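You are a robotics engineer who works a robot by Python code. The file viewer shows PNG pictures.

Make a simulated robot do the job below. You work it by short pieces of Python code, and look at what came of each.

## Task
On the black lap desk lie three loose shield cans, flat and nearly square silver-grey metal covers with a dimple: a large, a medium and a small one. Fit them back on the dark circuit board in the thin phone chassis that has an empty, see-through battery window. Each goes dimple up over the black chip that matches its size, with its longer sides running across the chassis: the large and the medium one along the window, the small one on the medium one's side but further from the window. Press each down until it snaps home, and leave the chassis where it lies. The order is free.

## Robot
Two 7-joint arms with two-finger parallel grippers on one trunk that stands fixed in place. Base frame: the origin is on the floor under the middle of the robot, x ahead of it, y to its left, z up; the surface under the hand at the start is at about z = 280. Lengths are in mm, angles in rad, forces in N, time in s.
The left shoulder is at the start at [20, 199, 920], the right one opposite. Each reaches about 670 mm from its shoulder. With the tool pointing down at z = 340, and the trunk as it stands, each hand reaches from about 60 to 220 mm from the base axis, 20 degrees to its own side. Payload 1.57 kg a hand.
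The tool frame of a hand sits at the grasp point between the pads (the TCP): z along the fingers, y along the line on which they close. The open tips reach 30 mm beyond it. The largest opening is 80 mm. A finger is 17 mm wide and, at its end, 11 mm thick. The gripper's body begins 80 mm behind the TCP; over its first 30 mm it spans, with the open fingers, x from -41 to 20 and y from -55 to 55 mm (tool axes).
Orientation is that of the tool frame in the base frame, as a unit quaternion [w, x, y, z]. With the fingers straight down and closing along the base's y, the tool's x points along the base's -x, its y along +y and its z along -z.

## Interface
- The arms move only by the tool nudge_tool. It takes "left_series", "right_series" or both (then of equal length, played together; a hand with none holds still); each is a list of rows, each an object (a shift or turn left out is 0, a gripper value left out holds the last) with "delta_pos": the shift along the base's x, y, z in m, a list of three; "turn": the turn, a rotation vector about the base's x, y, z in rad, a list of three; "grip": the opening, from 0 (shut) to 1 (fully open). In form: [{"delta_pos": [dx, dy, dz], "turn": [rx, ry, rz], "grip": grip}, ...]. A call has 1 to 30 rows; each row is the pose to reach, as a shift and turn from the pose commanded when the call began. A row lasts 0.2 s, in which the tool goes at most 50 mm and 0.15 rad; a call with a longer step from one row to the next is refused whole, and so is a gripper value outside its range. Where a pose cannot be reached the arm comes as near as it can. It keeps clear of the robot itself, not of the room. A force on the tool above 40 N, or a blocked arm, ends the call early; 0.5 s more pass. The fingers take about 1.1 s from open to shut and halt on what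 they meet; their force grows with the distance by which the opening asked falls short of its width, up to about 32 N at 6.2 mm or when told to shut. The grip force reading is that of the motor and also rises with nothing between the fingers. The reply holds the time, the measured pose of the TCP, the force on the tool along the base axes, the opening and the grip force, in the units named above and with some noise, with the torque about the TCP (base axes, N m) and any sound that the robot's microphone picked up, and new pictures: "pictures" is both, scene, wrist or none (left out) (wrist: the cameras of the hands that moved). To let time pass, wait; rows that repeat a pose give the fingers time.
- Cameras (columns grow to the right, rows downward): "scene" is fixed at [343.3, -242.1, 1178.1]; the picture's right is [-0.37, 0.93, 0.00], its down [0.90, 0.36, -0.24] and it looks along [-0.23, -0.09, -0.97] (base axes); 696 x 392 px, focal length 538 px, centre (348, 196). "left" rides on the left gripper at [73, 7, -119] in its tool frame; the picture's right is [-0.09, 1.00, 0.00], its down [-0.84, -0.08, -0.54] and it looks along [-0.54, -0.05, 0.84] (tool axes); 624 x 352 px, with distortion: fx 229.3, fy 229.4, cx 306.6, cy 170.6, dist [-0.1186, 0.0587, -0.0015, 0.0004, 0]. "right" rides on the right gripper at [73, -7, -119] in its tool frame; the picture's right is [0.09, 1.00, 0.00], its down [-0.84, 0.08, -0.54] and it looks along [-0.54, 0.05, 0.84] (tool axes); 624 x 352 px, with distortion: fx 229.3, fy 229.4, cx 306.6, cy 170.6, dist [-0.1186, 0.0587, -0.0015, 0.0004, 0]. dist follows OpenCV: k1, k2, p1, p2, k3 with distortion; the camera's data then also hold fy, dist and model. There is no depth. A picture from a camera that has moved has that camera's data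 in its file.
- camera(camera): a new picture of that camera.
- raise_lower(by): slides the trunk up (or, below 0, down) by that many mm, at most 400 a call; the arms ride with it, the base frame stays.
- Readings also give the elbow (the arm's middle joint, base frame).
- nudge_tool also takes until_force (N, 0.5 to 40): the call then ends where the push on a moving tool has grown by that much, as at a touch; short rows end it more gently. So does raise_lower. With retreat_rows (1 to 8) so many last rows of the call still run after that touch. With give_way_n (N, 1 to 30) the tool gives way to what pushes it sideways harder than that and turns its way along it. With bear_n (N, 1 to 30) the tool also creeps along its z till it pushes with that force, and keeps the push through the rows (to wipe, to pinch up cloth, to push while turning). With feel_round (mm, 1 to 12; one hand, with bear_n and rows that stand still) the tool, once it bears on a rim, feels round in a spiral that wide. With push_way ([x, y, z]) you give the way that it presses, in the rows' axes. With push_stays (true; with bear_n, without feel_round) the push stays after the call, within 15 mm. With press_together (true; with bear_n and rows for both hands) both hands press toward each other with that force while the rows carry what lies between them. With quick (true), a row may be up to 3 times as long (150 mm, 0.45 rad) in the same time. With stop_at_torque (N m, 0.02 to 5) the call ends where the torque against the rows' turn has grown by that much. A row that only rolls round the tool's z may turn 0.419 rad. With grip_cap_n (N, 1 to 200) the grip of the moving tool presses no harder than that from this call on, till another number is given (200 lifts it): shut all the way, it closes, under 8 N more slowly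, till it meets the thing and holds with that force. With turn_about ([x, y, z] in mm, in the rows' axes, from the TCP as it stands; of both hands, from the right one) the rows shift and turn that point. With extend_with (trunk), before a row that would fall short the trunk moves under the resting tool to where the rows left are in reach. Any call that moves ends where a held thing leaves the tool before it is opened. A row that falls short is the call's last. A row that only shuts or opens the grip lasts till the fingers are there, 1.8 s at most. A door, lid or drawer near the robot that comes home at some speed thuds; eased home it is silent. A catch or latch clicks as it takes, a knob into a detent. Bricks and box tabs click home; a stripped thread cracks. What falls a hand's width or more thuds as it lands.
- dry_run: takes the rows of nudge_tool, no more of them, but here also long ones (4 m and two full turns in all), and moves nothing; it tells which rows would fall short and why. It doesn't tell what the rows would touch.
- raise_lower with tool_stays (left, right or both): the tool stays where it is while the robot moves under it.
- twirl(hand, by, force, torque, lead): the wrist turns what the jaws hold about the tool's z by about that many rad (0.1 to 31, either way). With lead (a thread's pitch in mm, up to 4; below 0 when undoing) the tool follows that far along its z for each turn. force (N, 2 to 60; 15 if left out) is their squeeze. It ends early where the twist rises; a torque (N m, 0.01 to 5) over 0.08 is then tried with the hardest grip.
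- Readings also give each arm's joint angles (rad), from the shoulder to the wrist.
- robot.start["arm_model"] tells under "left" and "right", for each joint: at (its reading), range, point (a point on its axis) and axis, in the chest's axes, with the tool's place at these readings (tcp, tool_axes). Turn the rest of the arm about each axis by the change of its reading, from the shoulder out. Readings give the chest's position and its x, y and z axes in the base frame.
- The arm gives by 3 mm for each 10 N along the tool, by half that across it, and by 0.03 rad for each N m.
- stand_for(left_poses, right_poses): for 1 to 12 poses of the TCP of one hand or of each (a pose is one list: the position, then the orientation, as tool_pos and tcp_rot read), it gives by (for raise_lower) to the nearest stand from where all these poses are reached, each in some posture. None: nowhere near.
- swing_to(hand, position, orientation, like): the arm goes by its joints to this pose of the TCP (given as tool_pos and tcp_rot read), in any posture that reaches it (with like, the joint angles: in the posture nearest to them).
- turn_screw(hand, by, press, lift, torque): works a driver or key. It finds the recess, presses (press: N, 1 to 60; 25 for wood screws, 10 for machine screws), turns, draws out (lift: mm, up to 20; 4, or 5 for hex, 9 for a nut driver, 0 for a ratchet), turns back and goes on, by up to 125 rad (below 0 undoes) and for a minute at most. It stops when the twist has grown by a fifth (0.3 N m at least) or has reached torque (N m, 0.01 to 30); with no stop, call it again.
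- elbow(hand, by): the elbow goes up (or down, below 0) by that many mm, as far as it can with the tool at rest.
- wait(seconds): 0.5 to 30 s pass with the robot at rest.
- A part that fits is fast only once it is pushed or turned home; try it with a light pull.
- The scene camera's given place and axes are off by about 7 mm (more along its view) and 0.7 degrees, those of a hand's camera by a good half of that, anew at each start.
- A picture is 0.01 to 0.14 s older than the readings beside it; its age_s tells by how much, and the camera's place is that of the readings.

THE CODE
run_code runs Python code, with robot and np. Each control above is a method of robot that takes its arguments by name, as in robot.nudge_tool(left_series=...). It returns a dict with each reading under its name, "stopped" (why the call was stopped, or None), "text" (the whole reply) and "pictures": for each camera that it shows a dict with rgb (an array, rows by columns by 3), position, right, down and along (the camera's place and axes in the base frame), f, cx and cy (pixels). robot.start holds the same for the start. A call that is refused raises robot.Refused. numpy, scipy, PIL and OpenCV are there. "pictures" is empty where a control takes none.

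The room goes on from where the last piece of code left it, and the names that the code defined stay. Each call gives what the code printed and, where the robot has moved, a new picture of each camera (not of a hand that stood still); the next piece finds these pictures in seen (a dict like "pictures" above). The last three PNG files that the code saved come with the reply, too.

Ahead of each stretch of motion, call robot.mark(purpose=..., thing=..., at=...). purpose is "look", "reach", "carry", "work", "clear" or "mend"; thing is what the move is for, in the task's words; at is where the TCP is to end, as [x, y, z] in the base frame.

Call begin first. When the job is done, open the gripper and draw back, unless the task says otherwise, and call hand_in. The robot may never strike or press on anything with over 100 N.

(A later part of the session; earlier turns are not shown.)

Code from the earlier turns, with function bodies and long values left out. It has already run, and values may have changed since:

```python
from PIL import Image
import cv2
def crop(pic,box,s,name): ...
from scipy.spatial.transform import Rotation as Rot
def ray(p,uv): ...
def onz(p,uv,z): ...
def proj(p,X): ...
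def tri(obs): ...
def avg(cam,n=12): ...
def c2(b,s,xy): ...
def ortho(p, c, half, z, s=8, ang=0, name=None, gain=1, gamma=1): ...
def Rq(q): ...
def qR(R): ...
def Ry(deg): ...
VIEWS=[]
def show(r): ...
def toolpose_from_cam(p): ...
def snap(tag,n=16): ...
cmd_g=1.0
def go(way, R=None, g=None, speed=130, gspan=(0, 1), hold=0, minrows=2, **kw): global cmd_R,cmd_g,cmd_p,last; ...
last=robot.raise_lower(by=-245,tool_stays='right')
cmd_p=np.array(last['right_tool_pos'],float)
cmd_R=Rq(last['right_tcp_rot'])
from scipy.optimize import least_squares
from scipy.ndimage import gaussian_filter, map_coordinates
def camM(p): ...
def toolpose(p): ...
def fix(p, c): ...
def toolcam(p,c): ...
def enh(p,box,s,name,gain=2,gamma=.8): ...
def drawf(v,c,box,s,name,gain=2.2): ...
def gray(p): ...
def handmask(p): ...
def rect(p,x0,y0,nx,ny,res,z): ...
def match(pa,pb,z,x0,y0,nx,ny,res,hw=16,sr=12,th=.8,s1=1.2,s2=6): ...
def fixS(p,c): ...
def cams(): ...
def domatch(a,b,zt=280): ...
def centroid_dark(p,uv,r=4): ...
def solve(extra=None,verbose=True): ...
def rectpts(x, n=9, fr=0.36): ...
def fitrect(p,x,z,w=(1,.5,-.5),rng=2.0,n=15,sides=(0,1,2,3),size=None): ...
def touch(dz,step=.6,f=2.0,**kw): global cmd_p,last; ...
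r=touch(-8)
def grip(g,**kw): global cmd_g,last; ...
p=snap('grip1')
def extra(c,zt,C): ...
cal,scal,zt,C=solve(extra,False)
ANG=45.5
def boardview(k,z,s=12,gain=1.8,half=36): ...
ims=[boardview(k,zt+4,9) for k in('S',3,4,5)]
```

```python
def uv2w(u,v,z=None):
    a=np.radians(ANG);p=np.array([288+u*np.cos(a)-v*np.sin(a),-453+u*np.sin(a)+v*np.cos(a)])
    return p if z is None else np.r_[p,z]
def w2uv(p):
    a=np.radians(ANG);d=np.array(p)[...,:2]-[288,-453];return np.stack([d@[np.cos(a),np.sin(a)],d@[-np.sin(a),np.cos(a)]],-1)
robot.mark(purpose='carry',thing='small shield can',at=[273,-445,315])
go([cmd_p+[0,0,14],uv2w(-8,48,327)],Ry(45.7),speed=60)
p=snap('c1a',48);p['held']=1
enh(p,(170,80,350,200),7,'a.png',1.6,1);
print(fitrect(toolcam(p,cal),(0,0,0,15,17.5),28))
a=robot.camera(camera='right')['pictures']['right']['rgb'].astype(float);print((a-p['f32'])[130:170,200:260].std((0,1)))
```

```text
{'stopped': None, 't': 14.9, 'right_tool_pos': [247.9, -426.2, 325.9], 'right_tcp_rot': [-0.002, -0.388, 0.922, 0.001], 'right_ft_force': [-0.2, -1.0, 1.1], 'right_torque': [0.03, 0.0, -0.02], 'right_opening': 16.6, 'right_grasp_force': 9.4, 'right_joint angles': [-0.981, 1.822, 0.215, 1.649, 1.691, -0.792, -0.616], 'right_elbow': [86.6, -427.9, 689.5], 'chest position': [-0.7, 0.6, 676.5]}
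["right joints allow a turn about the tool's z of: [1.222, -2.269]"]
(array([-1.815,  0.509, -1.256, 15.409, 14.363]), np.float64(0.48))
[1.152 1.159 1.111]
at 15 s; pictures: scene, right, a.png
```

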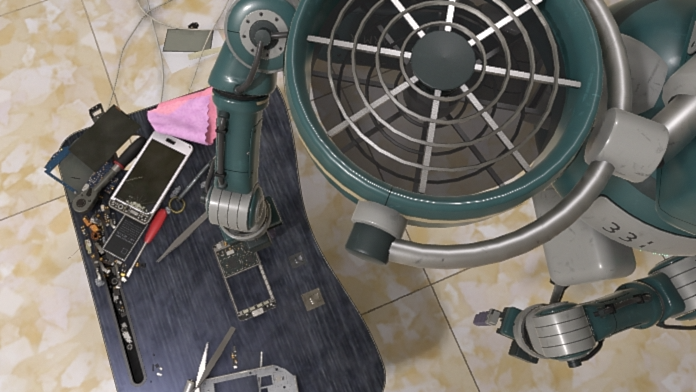

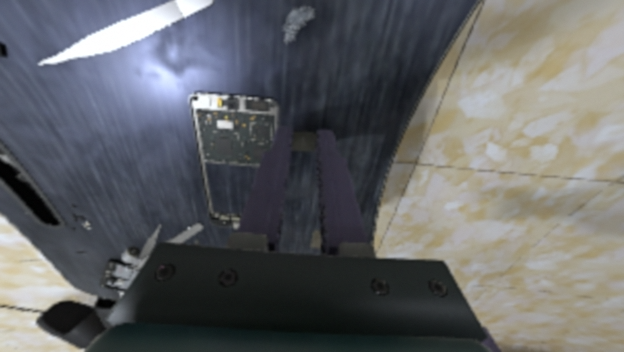

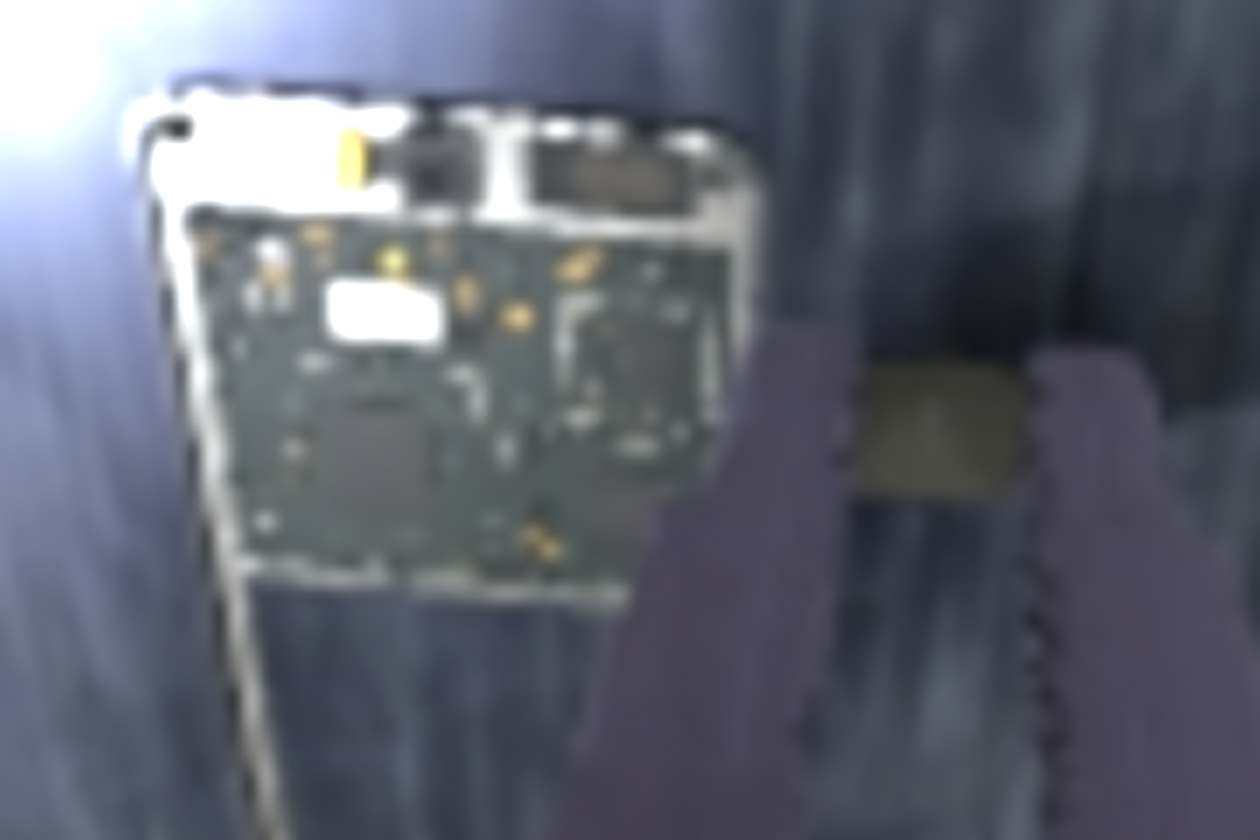

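```python
def deconv(p,sig=1.1,k=.004):
    f=p['f32'];H,W=f.shape[:2]
    fy=np.fft.fftfreq(H)[:,None];fx=np.fft.rfftfreq(W)[None]
    G=np.exp(-2*np.pi**2*sig**2*(fx**2+fy**2));T=np.exp(-2*np.pi**2*.35**2*(fx**2+fy**2))
    o=np.stack([np.fft.irfft2(np.fft.rfft2(f[...,c])*T*G*(1+k)/(G*G+k),(H,W)) for c in range(3)],-1)
    q=dict(p);q['f32']=o.astype(np.float32);return q
ims=[]
for s in(.8,1.0,1.2,1.4):
    a=deconv(p,s)['f32'][85:175,185:290];ims.append(cv2.resize(np.clip(a*1.6,0,255).astype(np.uint8),None,fx=6,fy=6,interpolation=cv2.INTER_NEAREST))
Image.fromarray(np.vstack([np.hstack(ims[:2]),np.hstack(ims[2:])])).save('a.png')
```

```text
at 15 s; pictures: a.png
```

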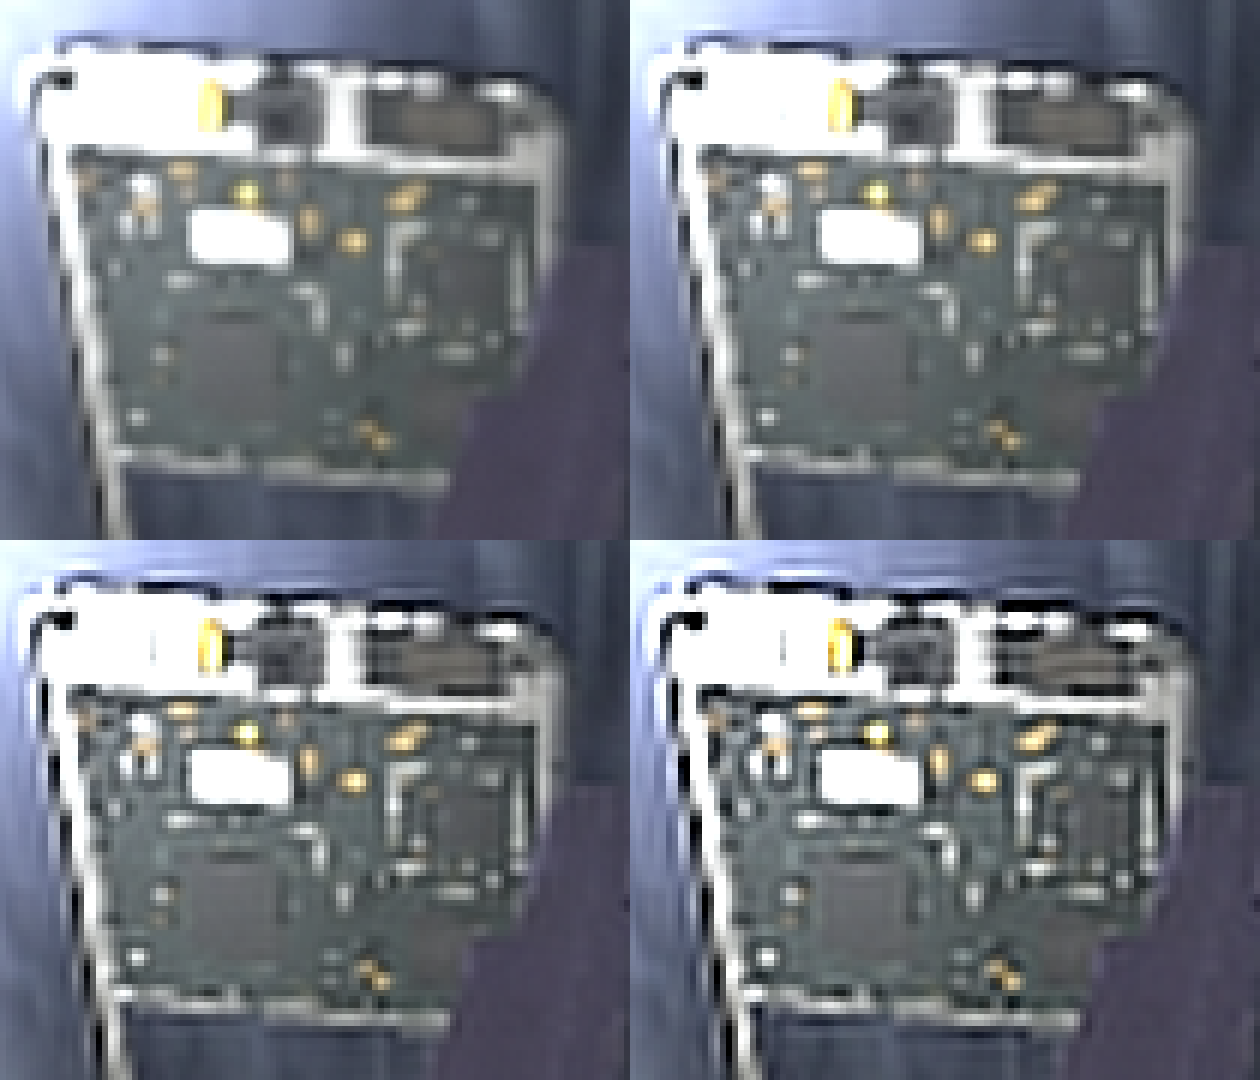

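```python
for a in('S',3,4,5): domatch(a,7,zt)
cal,scal,zt,C=solve(extra,False)
D={k:deconv(C[k],1.0 if k!='S' else .5) for k in('S',2,3,4,5,7)}
def bgrid(p,z,u0=-34,u1=32,v0=-38,v1=32,s=8,mask=False):
    U,V=np.meshgrid(np.arange(u1,u0,-1/s),np.arange(v1,v0,-1/s),indexing='ij')
    a=np.radians(ANG);W=np.stack([288+U*np.cos(a)-V*np.sin(a),-453+U*np.sin(a)+V*np.cos(a),np.full_like(U,z)],-1)
    uv=proj(p,W.reshape(-1,3)).reshape(*U.shape,2).astype(np.float32)
    im=cv2.remap(p['f32'],uv[...,0],uv[...,1],cv2.INTER_CUBIC)
    if mask: return im,cv2.remap(handmask(p),uv[...,0],uv[...,1],cv2.INTER_NEAREST)
    return im
def ncc(a,b):
    f=lambda x:gaussian_filter(np.log(np.clip(x.mean(2),5,None)),2)-gaussian_filter(np.log(np.clip(x.mean(2),5,None)),10)
    return np.corrcoef(f(a).ravel(),f(b).ravel())[0,1]
for nm,bx in(('connector',(-14,-4,-22,-4)),('speaker',(-32,-19,1,24)),('gold',(-15,-4,-6,6)),('chipL',(0,20,-28,-6)),('farrail',(-15,24,-37,-31))):
    print(nm,[(h,round(np.mean([ncc(bgrid(D[a],zt+h,*bx,s=4),bgrid(D[b],zt+h,*bx,s=4)) for a,b in(('S',3),('S',4),('S',5),('S',7),(7,4),(7,5))]),2)) for h in np.arange(2,7.1,.5)])
```

```text
S 7 85 51 3
3 7 78 50 7
4 7 66 41 8
code7:19: RuntimeWarning: overflow encountered in cast
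  uv=proj(p,W).reshape(ny,nx,2).astype(np.float32)
5 7 57 35 9
cal [ -1.934   2.556  -0.98    3.469 -11.599  -4.768] [0.726 0.273 0.511 1.084 1.013 3.502] 
scene [-2.455 -5.748 -2.519 10.59   6.796  6.491] 
zt 280.27140789689827 0.3576216609119472
[[-0.     0.    -0.    -0.     0.    -0.   ]
 [ 0.203  0.546 -0.127  0.401  0.589  0.869]
 [ 0.764 -0.125 -0.948 -0.44  -0.474  0.694]
 [-0.158 -0.706 -0.076  0.707 -0.974 -1.383]
 [ 0.259 -0.003 -1.016  0.037 -1.431  1.591]
 [-0.931  1.013  1.482 -1.14   2.276 -0.592]
 [ 0.     0.    -0.     0.    -0.    -0.   ]
 [-0.128 -0.703  0.763  1.157 -0.744 -0.335]]
connector [(np.float64(2.0), np.float64(0.78)), (np.float64(2.5), np.float64(0.86)), (np.float64(3.0), np.float64(0.91)), (np.float64(3.5), np.float64(0.92)), (np.float64(4.0), np.float64(0.89)), (np.float64(4.5), np.float64(0.84)), (np.float64(5.0), np.float64(0.75)), (np.float64(5.5), np.float64(0.66)), (np.float64(6.0), np.float64(0.55)), (np.float64(6.5), np.float64(0.44)), (np.float64(7.0), np.float64(0.34))]
speaker [(np.float64(2.0), np.float64(0.53)), (np.float64(2.5), np.float64(0.64)), (np.float64(3.0), np.float64(0.71)), (np.float64(3.5), np.float64(0.73)), (np.float64(4.0), np.float64(0.7)), (np.float64(4.5), np.float64(0.63)), (np.float64(5.0), np.float64(0.54)), (np.float64(5.5), np.float64(0.43)), (np.float64(6.0), np.float64(0.33)), (np.float64(6.5), np.float64(0.24)), (np.float64(7.0), np.float64(0.16))]
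gold [(np.float64(2.0), np.float64(0.52)), (np.float64(2.5), np.float64(0.59)), (np.float64(3.0), np.float64(0.62)), (np.float64(3.5), np.float64(0.62)), (np.float64(4.0), np.float64(0.58)), (np.float64(4.5), np.float64(0.51)), (np.float64(5.0), np.float64(0.43)), (np.float64(5.5), np.float64(0.35)), (np.float64(6.0), np.float64(0.28)), (np.float64(6.5), np.float64(0.23)), (np.float64(7.0), np.float64(0.19))]
chipL [(np.float64(2.0), np.float64(0.41)), (np.float64(2.5), np.float64(0.45)), (np.float64(3.0), np.float64(0.44)), (np.float64(3.5), np.float64(0.38)), (np.float64(4.0), np.float64(0.3)), (np.float64(4.5), np.float64(0.22)), (np.float64(5.0), np.float64(0.16)), (np.float64(5.5), np.float64(0.12)), (np.float64(6.0), np.float64(0.1)), (np.float64(6.5), np.float64(0.07)), (np.float64(7.0), np.float64(0.05))]
farrail [(np.float64(2.0), np.float64(0.66)), (np.float64(2.5), np.float64(0.62)), (np.float64(3.0), np.float64(0.5)), (np.float64(3.5), np.float64(0.4)), (np.float64(4.0), np.float64(0.33)), (np.float64(4.5), np.float64(0.25)), (np.float64(5.0), np.float64(0.11)), (np.float64(5.5), np.float64(-0.08)), (np.float64(6.0), np.float64(-0.25)), (np.float64(6.5), np.float64(-0.36)), (np.float64(7.0), np.float64(-0.4))]
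at 15 s; pictures: none, as the robot has not moved
```

```python
HB=3.0
def annotate(im,u1=32,v1=32,s=8,zoom=2,step=5):
    o=cv2.resize(np.clip(im,0,255).astype(np.uint8),None,fx=zoom,fy=zoom,interpolation=cv2.INTER_CUBIC).copy()
    for t in range(-60,61,step):
        y=int(((u1-t)*s+.5)*zoom);x=int(((v1-t)*s+.5)*zoom)
        cv2.line(o,(0,y),(10,y),(255,255,0),1);cv2.putText(o,str(t),(12,y+4),0,.45,(255,255,0),1)
        cv2.line(o,(x,0),(x,10),(255,255,0),1);cv2.putText(o,str(t),(x-10,24),0,.45,(255,255,0),1)
    return o
def stack(keys,h=HB):
    G=[];Mk=[]
    for k in keys:
        g,m=bgrid(D[k],zt+h,mask=True);g=g*90/np.median(g[100:380,60:480][m[100:380,60:480]>0],0);G.append(g);Mk.append(m[...,None].astype(np.float32))
    G=np.array(G);Mk=np.array(Mk)
    return (G*Mk).sum(0)/(Mk.sum(0)+1e-6),(G*Mk).max(0),G
me,mx,G=stack([3,4,5,7])
Image.fromarray(annotate((me-40)*1.8)).save('a.png');Image.fromarray(annotate((mx-50)*1.5)).save('b.png')
Image.fromarray(annotate(stack(['S'])[0])).save('c.png')
```

```text
at 15 s; pictures: a.png, b.png, c.png
```

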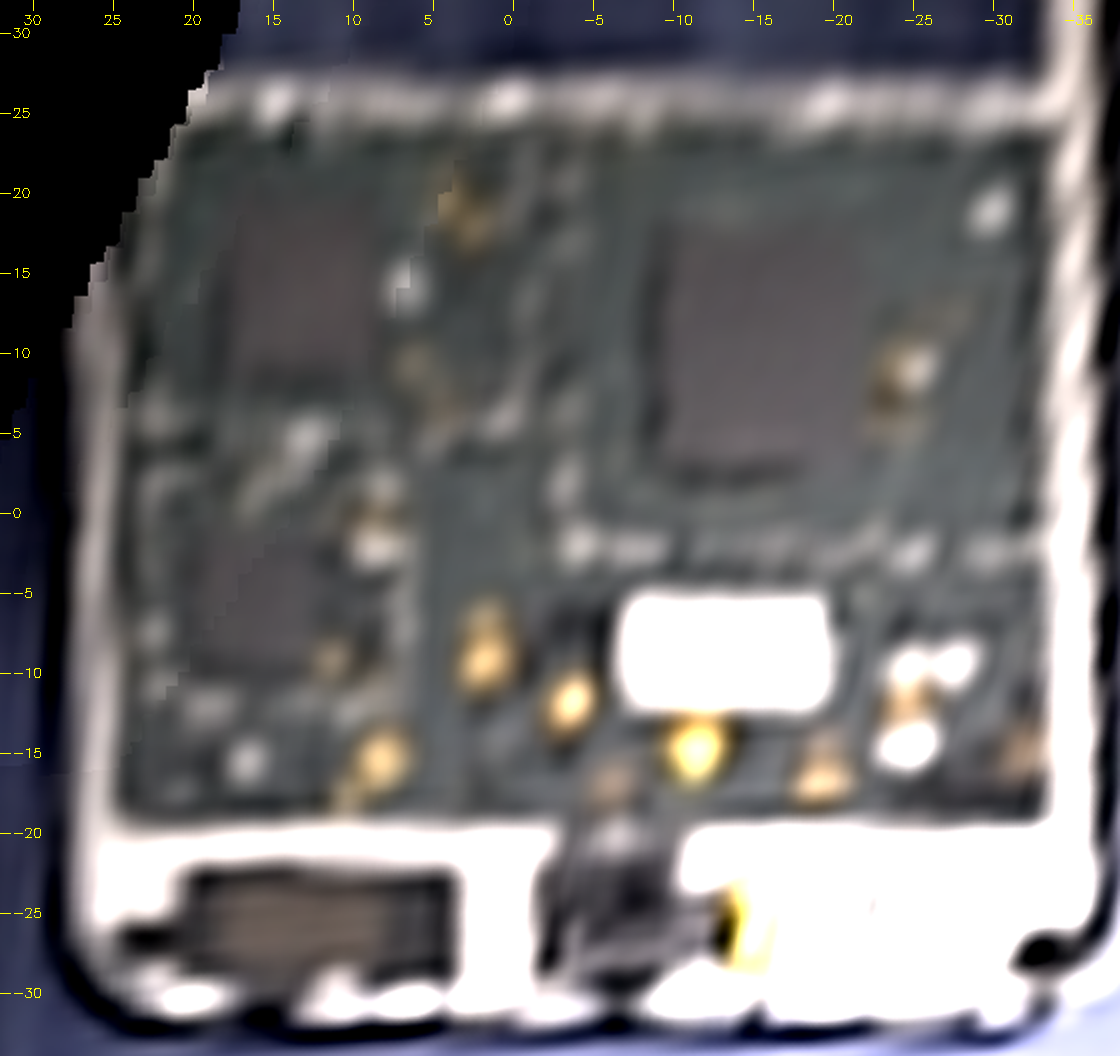

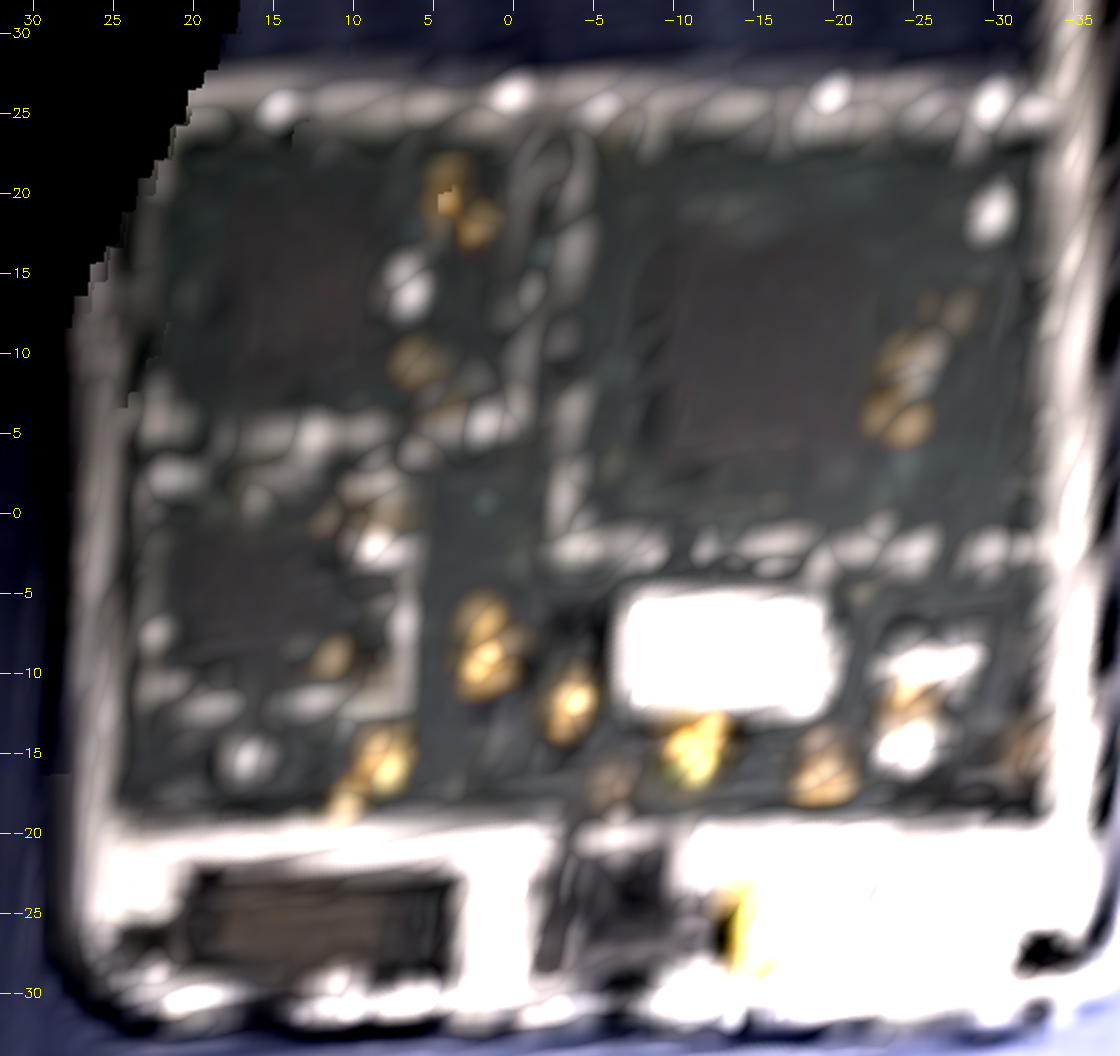

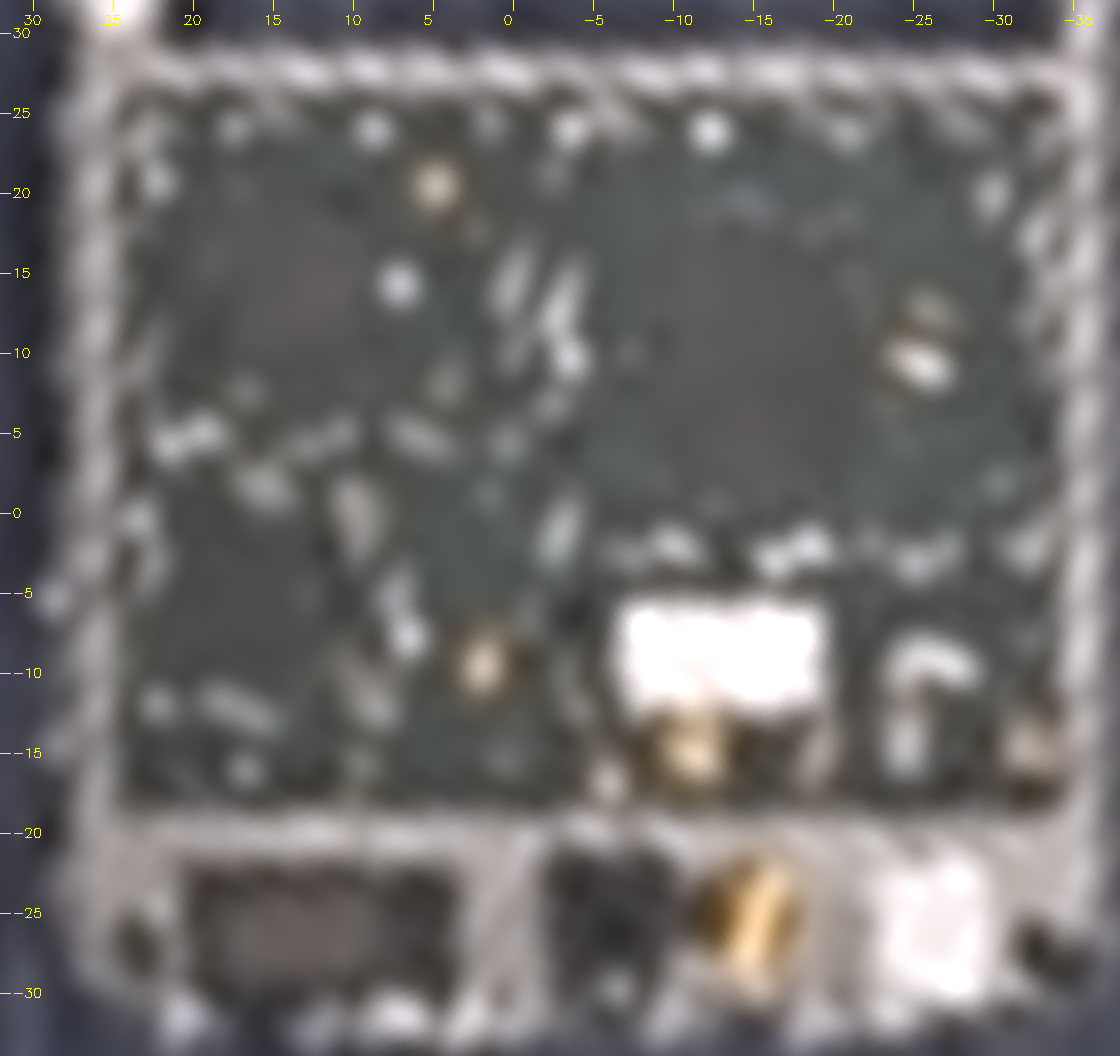

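```python
FEN={'small':(-4.95,14.7,14,16),'med':(14.5,11.15,19.5,23),'large':(10.95,-17.9,26.5,29.5)}
for k in (5,6,7):
    tc=deconv(toolcam(VIEWS[k],cal),1.0)
    print(k,fitrect(tc,(-1,0,0,15,17.2),28.3,w=(1,.5,-1.2)),fitrect(tc,(-1,0,0,15,17.2),28.3,w=(0,1,-.9)))
print(w2uv(C[7]['tp']),C[7]['tp'][2],w2uv(cmd_p),cmd_p[2])
d=uv2w(-6.4,14.7,317)-C[7]['tp']
go([cmd_p+d*[.8,.8,.2],cmd_p+d],Ry(45.6),speed=35)
p=snap('c1b',48);p['held']=1
enh(p,(190,80,370,200),7,'a.png',1.8,1);
```

```text
5 (array([-1.877, -0.659, -2.725, 15.413, 17.361]), np.float64(0.29)) (array([-1.807, -0.654, -2.738, 15.521, 17.475]), np.float64(0.31))
6 (array([-1.789,  0.213, -2.751, 15.338, 16.54 ]), np.float64(0.44)) (array([-1.759,  0.018, -0.936, 15.501, 17.078]), np.float64(0.33))
7 (array([-1.726,  0.243, -1.226, 15.414, 16.233]), np.float64(0.34)) (array([-1.711,  0.199, -0.625, 15.473, 16.762]), np.float64(0.32))
[-9.071 48.204] 326.164498589122 [-8. 48.] 327.0
{'stopped': None, 't': 16.4, 'right_tool_pos': [270.2, -444.4, 320.6], 'right_tcp_rot': [-0.001, -0.388, 0.922, 0.001], 'right_ft_force': [0.3, 0.0, 0.3], 'right_torque': [0.01, 0.0, 0.01], 'right_opening': 16.6, 'right_grasp_force': 9.1, 'right_joint angles': [-1.176, 1.941, 0.314, 1.45, 1.925, -0.735, -0.801], 'right_elbow': [119.6, -418.1, 690.1], 'chest position': [-0.8, 0.6, 677.0]}
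["right hand out of reach, approached as far as the arm can: row 6 (row 6: the arm would meet the robot's body; short by 7.0 mm and 0.0 rad)", "right joints allow a turn about the tool's z of: [0.0, -2.094]"]
at 16 s; pictures: scene, right, a.png
```

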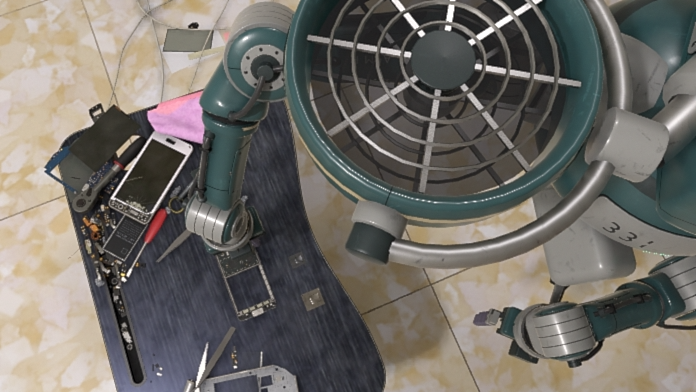

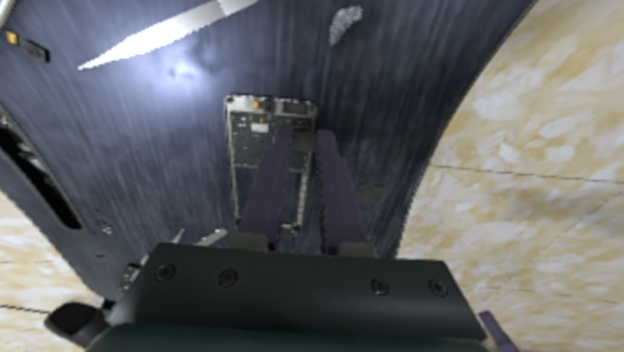

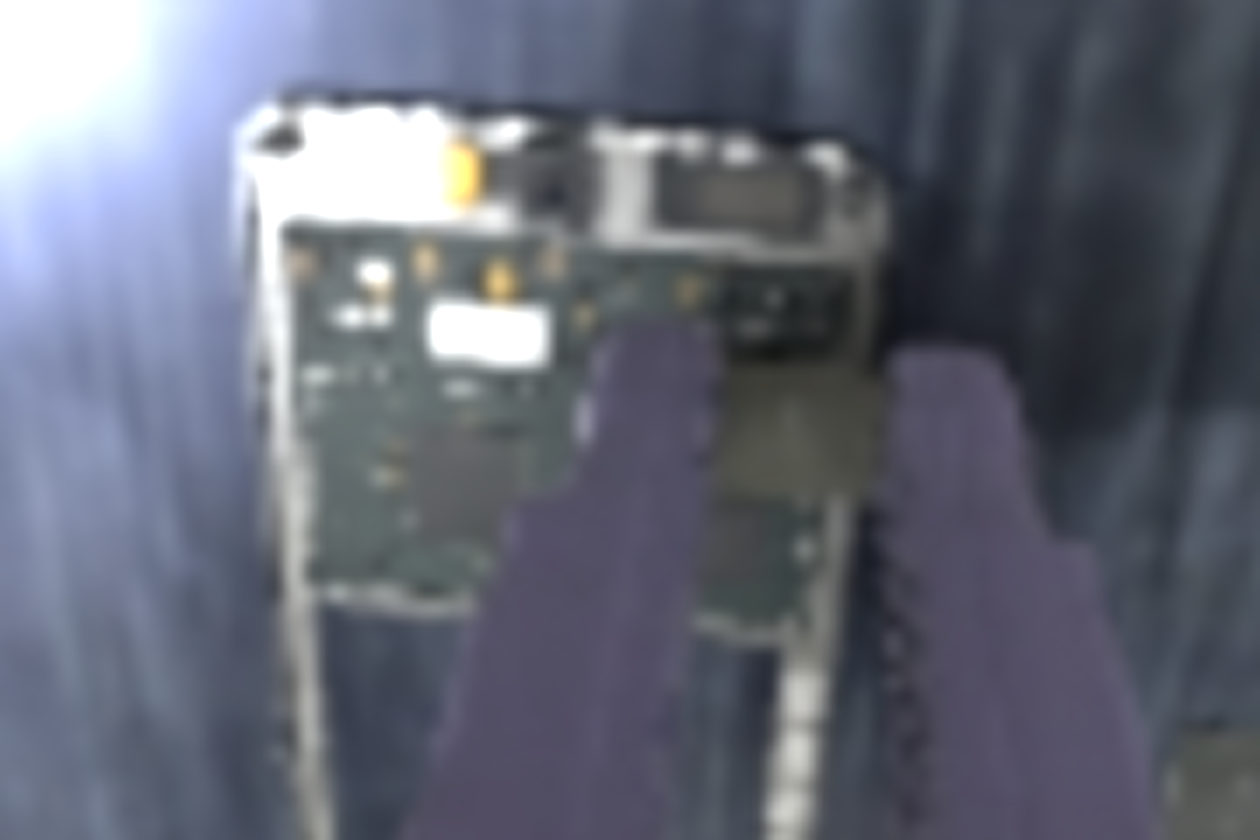

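```python
AM=robot.start['arm_model']['right']
def fk(q,chest):
    T=np.eye(4);el=None
    for i in range(7):
        ax=np.array(AM['axis'][i]);ax/=np.linalg.norm(ax);pt=np.array(AM['point'][i])
        if i==3: el=T[:3,:3]@pt+T[:3,3]+chest
        R=Rot.from_rotvec(ax*(q[i]-AM['at'][i])).as_matrix();A=np.eye(4);A[:3,:3]=R;A[:3,3]=pt-R@pt;T=T@A
    return T[:3,:3]@np.array(AM['tcp'])+T[:3,3]+chest,T[:3,:3]@np.array(AM['tool_axes']).T,el
q0=np.array(last['right_joint angles']);print(fk(q0,np.array([0,0,676.])))
def ik(pos,R,ez,cz,q0):
    def f(q):
        p,M,e=fk(q,np.array([0,0,cz]));return np.r_[p-pos,200*Rot.from_matrix(M@R.as_matrix().T).as_rotvec(),(e[2]-ez)*.2]
    o=least_squares(f,q0);return o.x,o.cost
for cz in(676,640):
  for pos,yaw in(((272,-447,313),45.5),((290,-435,313),45.5),((259,-362,310),45.5),((309,-313,310),-44.5),((308,-458,313),-44.5)):
    print(cz,pos,yaw);q=np.array([-.5,1.2,.2,1.6,1.2,-1.1,-.5 if yaw>0 else 1])
    for de in(-20,-50,-80,-110,-140):
        q,c=ik(np.array(pos),Ry(yaw),cz+de,cz,q);print('  ',de,q,round(c,2),fk(q,np.array([0,0,cz]))[2].round())
print(robot.dry_run(right_series=[{'delta_pos':[.002,-.003,-.004]},{'delta_pos':[.002,-.003,-.010]}])['text'])
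```

```text
(array([ 269.496, -443.674,  320.767]), array([[-0.698, -0.716, -0.004],
       [-0.716,  0.698,  0.001],
       [ 0.002,  0.004, -1.   ]]), array([ 116.516, -418.984,  689.226]))
676 (272, -447, 313) 45.5
   -20 [ 1.502  1.338 -2.171  1.403  1.682 -0.912 -0.762] 0.0 [  95. -427.  656.]
   -50 [ 0.706  1.357 -1.174  1.403  1.473 -1.097 -0.76 ] 0.0 [  76. -428.  626.]
   -80 [ 0.247  1.249 -0.528  1.403  1.294 -1.267 -0.795] 0.0 [  64. -422.  596.]
   -110 [ 0.102  1.099 -0.191  1.403  1.116 -1.427 -0.858] 0.0 [  57. -410.  566.]
   -140 [ 0.078  0.928  0.046  1.403  0.916 -1.584 -0.955] 0.0 [  57. -391.  536.]
676 (290, -435, 313) 45.5
   -20 [ 1.521  1.26  -2.199  1.367  1.713 -0.908 -0.731] 0.0 [ 112. -420.  656.]
   -50 [ 0.92   1.301 -1.394  1.367  1.492 -1.095 -0.724] 0.0 [  93. -423.  626.]
   -80 [ 0.455  1.221 -0.739  1.367  1.303 -1.266 -0.757] 0.0 [  81. -418.  596.]
   -110 [ 0.252  1.082 -0.342  1.367  1.116 -1.427 -0.819] 0.0 [  74. -406.  566.]
   -140 [ 0.188  0.913 -0.061  1.367  0.907 -1.585 -0.918] 0.0 [  73. -387.  536.]
676 (259, -362, 310) 45.5
   -20 [ 1.501  1.336 -2.167  1.791  1.382 -0.93  -0.272] 0.0 [  95. -427.  656.]
   -50 [ 0.725  1.362 -1.26   1.791  1.276 -1.105 -0.322] 0.0 [  75. -428.  626.]
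   -80 [ 0.213  1.266 -0.624  1.791  1.174 -1.266 -0.385] 0.0 [  59. -423.  596.]
   -110 [ 0.019  1.124 -0.305  1.791  1.067 -1.419 -0.46 ] 0.0 [  47. -411.  566.]
   -140 [-0.047  0.962 -0.103  1.791  0.945 -1.568 -0.555] 0.0 [  40. -394.  536.]
676 (309, -313, 310) -44.5
   -20 [ 1.537  1.061 -2.199  1.671  1.473 -0.919  1.425] 0.0 [ 155. -397.  656.]
   -50 [ 1.196  1.126 -1.73   1.671  1.34  -1.098  1.39 ] 0.0 [ 136. -404.  626.]
   -80 [ 0.832  1.113 -1.245  1.671  1.217 -1.261  1.337] 0.0 [ 120. -403.  596.]
   -110 [ 0.545  1.033 -0.838  1.671  1.091 -1.416  1.267] 0.0 [ 107. -394.  566.]
   -140 [ 0.362  0.904 -0.524  1.671  0.95  -1.568  1.174] 0.0 [  97. -379.  536.]
676 (308, -458, 313) -44.5
   -20 [ 1.554  1.14  -2.331  1.132  1.959 -0.881  0.63 ] 0.0 [ 137. -408.  656.]
   -50 [ 1.095  1.213 -1.589  1.132  1.621 -1.08   0.684] 0.0 [ 116. -414.  626.]
   -80 [ 0.668  1.16  -0.914  1.132  1.356 -1.259  0.668] 0.0 [ 104. -410.  596.]
   -110 [ 0.441  1.028 -0.432  1.132  1.099 -1.429  0.606] 0.0 [  98. -398.  566.]
   -140 [ 0.364  0.845 -0.055  1.132  0.8   -1.595  0.487] 0.0 [ 101. -377.  536.]
640 (272, -447, 313) 45.5
   -20 [ 1.285  1.443 -1.739  1.5    1.565 -1.117 -0.733] 0.0 [  72. -433.  620.]
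   -50 [ 0.349  1.379 -0.635  1.5    1.403 -1.283 -0.749] 0.0 [  61. -431.  590.]
   -80 [ 0.104  1.24  -0.224  1.5    1.248 -1.44  -0.789] 0.0 [  54. -423.  560.]
   -110 [ 0.06   1.085 -0.003  1.5    1.082 -1.595 -0.855] 0.0 [  53. -410.  530.]
   -140 [ 0.087  0.912  0.174  1.5    0.884 -1.75  -0.959] 0.0 [  58. -391.  500.]
640 (290, -435, 313) 45.5
   -20 [ 1.392  1.369 -1.85   1.465  1.583 -1.115 -0.697] 0.0 [  90. -428.  620.]
   -50 [ 0.66   1.341 -0.949  1.465  1.413 -1.281 -0.71 ] 0.0 [  78. -427.  590.]
   -80 [ 0.318  1.223 -0.439  1.465  1.251 -1.44  -0.749] 0.0 [  71. -420.  560.]
   -110 [ 0.207  1.072 -0.15   1.465  1.077 -1.595 -0.816] 0.0 [  70. -407.  530.]
   -140 [ 0.194  0.897  0.07   1.465  0.869 -1.751 -0.922] 0.0 [  74. -387.  500.]
640 (259, -362, 310) 45.5
   -20 [ 1.319  1.439 -1.805  1.884  1.376 -1.124 -0.3  ] 0.0 [  73. -433.  620.]
   -50 [ 0.359  1.388 -0.732  1.884  1.284 -1.282 -0.342] 0.0 [  60. -431.  590.]
   -80 [ 0.054  1.257 -0.316  1.884  1.19  -1.433 -0.395] 0.0 [  49. -424.  560.]
   -110 [-0.032  1.109 -0.115  1.884  1.087 -1.581 -0.464] 0.0 [  43. -412.  530.]
   -140 [-0.045  0.948  0.027  1.884  0.966 -1.729 -0.553] 0.0 [  40. -394.  500.]
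640 (309, -313, 310) -44.5
   -20 [ 1.484  1.165 -1.962  1.764  1.436 -1.117  1.413] 0.0 [ 135. -409.  620.]
   -50 [ 1.09   1.187 -1.46   1.764  1.325 -1.277  1.38 ] 0.0 [ 122. -411.  590.]
   -80 [ 0.734  1.137 -0.999  1.764  1.214 -1.43   1.332] 0.0 [ 111. -407.  560.]
   -110 [ 0.495  1.032 -0.65   1.764  1.095 -1.58   1.265] 0.0 [ 103. -396.  530.]
   -140 [ 0.353  0.89  -0.386  1.764  0.955 -1.73   1.174] 0.0 [  98. -379.  500.]
640 (308, -458, 313) -44.5
   -20 [ 1.459  1.274 -1.951  1.242  1.706 -1.1    0.719] 0.0 [ 111. -421.  620.]
   -50 [ 0.9    1.273 -1.176  1.242  1.474 -1.274  0.722] 0.0 [  99. -421.  590.]
   -80 [ 0.542  1.173 -0.605  1.242  1.257 -1.439  0.687] 0.0 [  93. -414.  560.]
   -110 [ 0.395  1.022 -0.229  1.243  1.025 -1.601  0.613] 0.0 [  94. -400.  530.]
   -140 [ 0.371  0.827  0.081  1.243  0.73  -1.763  0.478] 0.0 [ 102. -376.  500.]
right hand would fall short: row 1, 2 (row 1: the arm would meet the robot's body; short by 5.0 mm and 0.0 rad; another posture of the arm reaches the last pose; with extend_with the robot looks for a place from which the rows are in reach)
at 16 s; pictures: scene
```

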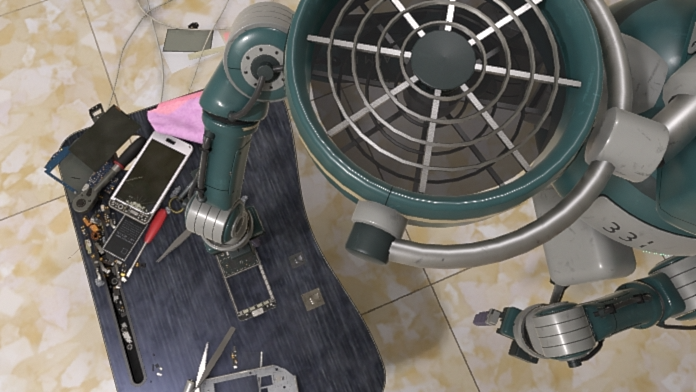

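```python
for dz in(30,50,70): print(dz,robot.dry_run(right_series=[{'delta_pos':[0,0,dz/2000]},{'delta_pos':[0,0,dz/1000]}])['text'])
for z in(350,370):
    qa,c=ik(np.array([270,-444,z]),Ry(45.6),692,676,q0);print(qa,c)
    qb,c=ik(np.array([274,-445,345]),Ry(45.6),555,676,np.array([0.1,1.1,-0.19,1.4,1.12,-1.43,-0.86]));print(qb,c)
    for t in np.linspace(0,1,9):
        p_,M,e=fk(qa+(qb-qa)*t,np.array([0,0,676]));print(p_.round(),M[:,2],e.round())
q=q0
for ez in(690,680,670,660,650): q,c=ik(np.array([270,-444,370]),Ry(45.6),ez,676,q);print(ez,q,round(c,2))
```

```text
30 every row is in reach
50 every row is in reach
70 every row is in reach
[-1.01   1.827  0.344  1.526  1.779 -0.906 -0.742] 1.729862238336338e-25
[ 0.076  1.025  0.033  1.491  1.018 -1.633 -0.882] 3.585585886005082e-25
[ 270. -444.  350.] [-0. -0. -1.] [  92. -428.  692.]
[ 261. -467.  361.] [ 0.009 -0.031 -0.999] [  71. -434.  686.]
[ 251. -482.  366.] [ 0.012 -0.05  -0.999] [  52. -437.  674.]
[ 243. -491.  366.] [ 0.012 -0.057 -0.998] [  38. -438.  658.]
[ 239. -493.  363.] [ 0.009 -0.055 -0.998] [  30. -436.  638.]
[ 239. -489.  357.] [ 0.005 -0.045 -0.999] [  27. -432.  616.]
[ 245. -479.  351.] [ 0.002 -0.03  -1.   ] [  30. -425.  594.]
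[ 257. -464.  346.] [-0.    -0.014 -1.   ] [  40. -416.  573.]
[ 274. -445.  345.] [-0.  0. -1.] [  56. -404.  555.]
[-0.883  1.767  0.338  1.567  1.719 -1.022 -0.724] 4.726571217826338e-25
[ 0.076  1.025  0.033  1.491  1.018 -1.633 -0.882] 3.585585886005082e-25
[ 270. -444.  370.] [ 0. -0. -1.] [  78. -432.  692.]
[ 262. -464.  376.] [ 0.01  -0.026 -1.   ] [  61. -436.  682.]
[ 253. -478.  377.] [ 0.015 -0.042 -0.999] [  46. -438.  668.]
[ 247. -485.  374.] [ 0.015 -0.049 -0.999] [  35. -438.  651.]
[ 244. -487.  369.] [ 0.013 -0.047 -0.999] [  29. -435.  632.]
[ 244. -483.  361.] [ 0.009 -0.039 -0.999] [  28. -431.  612.]
[ 250. -475.  354.] [ 0.006 -0.027 -1.   ] [  32. -424.  591.]
[ 260. -462.  348.] [ 0.002 -0.013 -1.   ] [  42. -415.  572.]
[ 274. -445.  345.] [-0.  0. -1.] [  56. -404.  555.]
690 [-0.903  1.757  0.37   1.567  1.706 -1.034 -0.722] 0.0
680 [-1.058  1.708  0.582  1.567  1.648 -1.092 -0.715] 0.0
670 [-1.37   1.669  0.948  1.567  1.594 -1.149 -0.712] 0.0
660 [-1.917  1.652  1.549  1.568  1.542 -1.204 -0.712] 0.0
650 [-2.469  1.667  2.153  1.568  1.493 -1.258 -0.715] 0.0
at 16 s; pictures: scene
```

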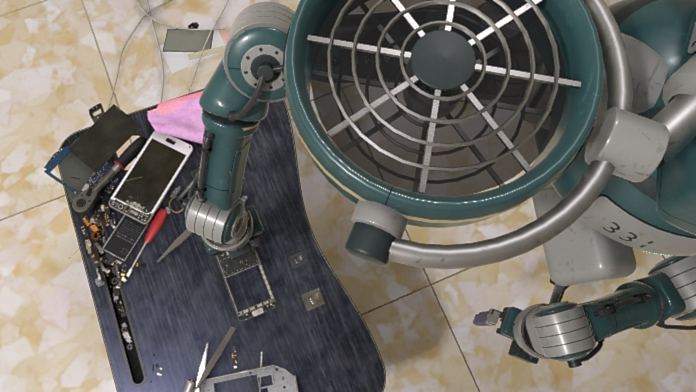

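```python
tgt=uv2w(-5,14.7,358)
robot.mark(purpose='mend',thing='small shield can',at=tgt.tolist())
cmd_p=np.array(last['right_tool_pos'],float)
go(cmd_p+[0,0,38],speed=80)
qb,c=ik(tgt,Ry(45.6),548,676,qb);print(qb)
last=robot.swing_to(hand='right',position=tgt.tolist(),orientation=qR(Ry(45.6)),like=qb.tolist());show(last)
cmd_p=tgt.copy();cmd_R=Ry(45.6)
p=snap('c1c',48);p['held']=1
enh(deconv(p,1.0),(190,60,370,180),7,'a.png',1.8,1);
print(fitrect(deconv(toolcam(p,cal),1.0),(-1,0,0,15,17.2),28.3,w=(0,1,-.9)))
```

```text
{'stopped': None, 't': 17.4, 'right_tool_pos': [270.3, -443.3, 358.6], 'right_tcp_rot': [-0.001, -0.388, 0.922, 0.0], 'right_ft_force': [0.5, -0.2, 0.0], 'right_torque': [0.01, 0.02, 0.04], 'right_opening': 16.6, 'right_grasp_force': 9.6, 'right_joint angles': [-0.911, 1.834, 0.26, 1.543, 1.794, -0.918, -0.745], 'right_elbow': [91.2, -428.1, 701.0], 'chest position': [0.9, 0.6, 675.7]}
["right joints allow a turn about the tool's z of: [0.0, -2.269]"]
[ 0.09   0.978  0.122  1.513  0.96  -1.729 -0.913]
Traceback (most recent call last):
  File "code20", line 7, in <module>
    last=robot.swing_to(hand='right',position=tgt.tolist(),orientation=qR(Ry(45.6)),like=qb.tolist());show(last)
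Refused: it found no way there; nothing moved
at 17 s; pictures: scene, right
```

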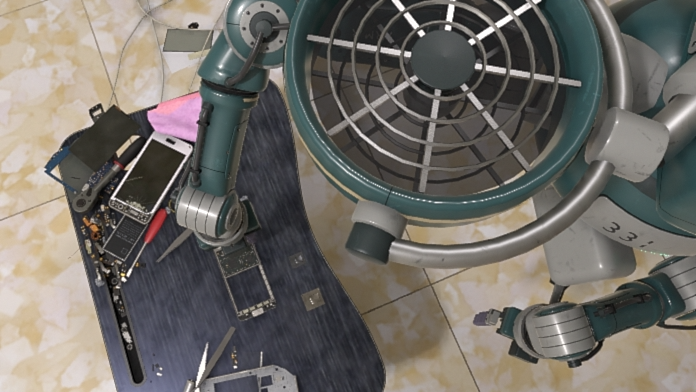

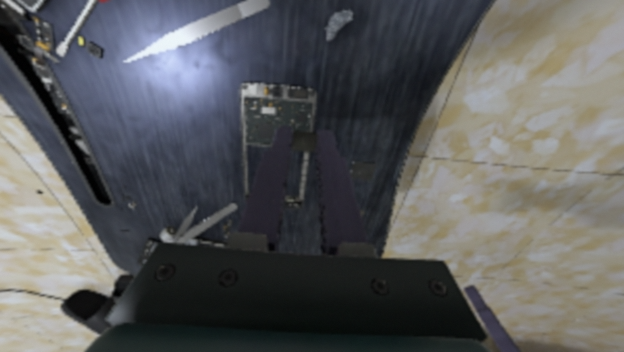

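```python
p=snap('c1c',48);p['held']=1
enh(deconv(p,1.0),(190,60,370,180),7,'a.png',1.8,1);
print(fitrect(deconv(toolcam(p,cal),1.0),(-1,0,0,15,17.2),28.3,w=(0,1,-.9)))
def dry(pts,yaws=None):
    rows=[{'delta_pos':((np.array(a)-cmd_p)/1000).tolist(),'turn':(Ry(yaws[i])*cmd_R.inv()).as_rotvec().tolist() if yaws else [0,0,0]} for i,a in enumerate(pts)]
    return robot.dry_run(right_series=rows)['text']
print(dry([(272,-447,335),(272,-447,311)]))
print(dry([(272,-447,420),(272,-447,311)]))
print(dry([(210,-420,380),(272,-447,311)]))
print(dry([(290,-435,335),(290,-435,311)]))
print(dry([(272,-447,358)],[30]))
```

```text
(array([-2.436,  0.17 ,  1.477, 14.007, 16.844]), np.float64(0.51))
right hand would fall short: row 2 (row 2: the arm would meet the robot's body; short by 11.0 mm and 0.0 rad; another posture of the arm reaches the last pose; with extend_with the robot looks for a place from which the rows are in reach)
right hand would fall short: row 2 (row 2: joint 1 at its end (1 is at the shoulder); short by 12.0 mm and 0.0 rad; another posture of the arm reaches the last pose; with extend_with the robot looks for a place from which the rows are in reach)
every row is in reach
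right hand would fall short: row 1, 2 (row 1: the arm would meet the robot's body; short by 5.0 mm and 0.0 rad; another posture of the arm reaches the last pose; with extend_with the robot looks for a place from which the rows are in reach)
every row is in reach
at 17 s; pictures: scene, a.png
```

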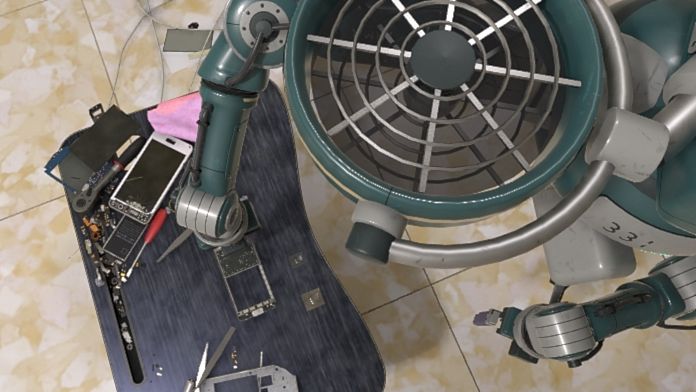

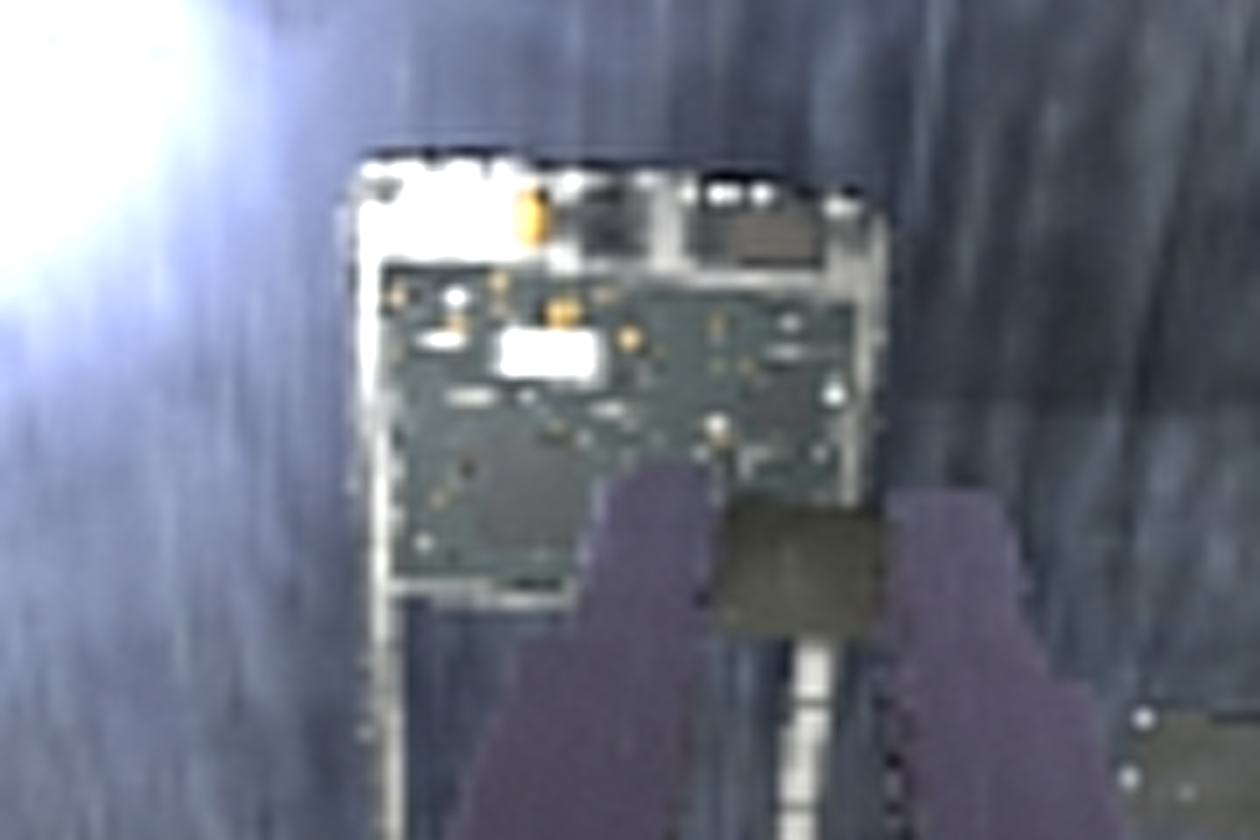

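```python
ok=False
for ez in(570,595,620):
    qb,c=ik(tgt,Ry(45.6),ez,676,qb);print(qb)
    try:
        last=robot.swing_to(hand='right',position=tgt.tolist(),orientation=qR(Ry(45.6)),like=qb.tolist());show(last);ok=True
        cmd_p=tgt.copy();cmd_R=Ry(45.6);break
    except robot.Refused as e: print(ez,e)
print(ok)
```

```text
[ 0.076  1.101 -0.005  1.513  1.099 -1.616 -0.845]
{'stopped': None, 't': 19.8, 'right_tool_pos': [274.0, -445.4, 357.8], 'right_tcp_rot': [-0.002, -0.386, 0.923, -0.001], 'right_ft_force': [0.2, -1.0, -0.9], 'right_torque': [-0.01, -0.01, -0.01], 'right_opening': 16.6, 'right_grasp_force': 9.2, 'right_joint angles': [0.079, 1.108, -0.016, 1.515, 1.105, -1.613, -0.838], 'right_elbow': [56.1, -415.0, 569.3], 'chest position': [-0.6, 0.5, 674.8]}
True
at 20 s; pictures: scene, right
```

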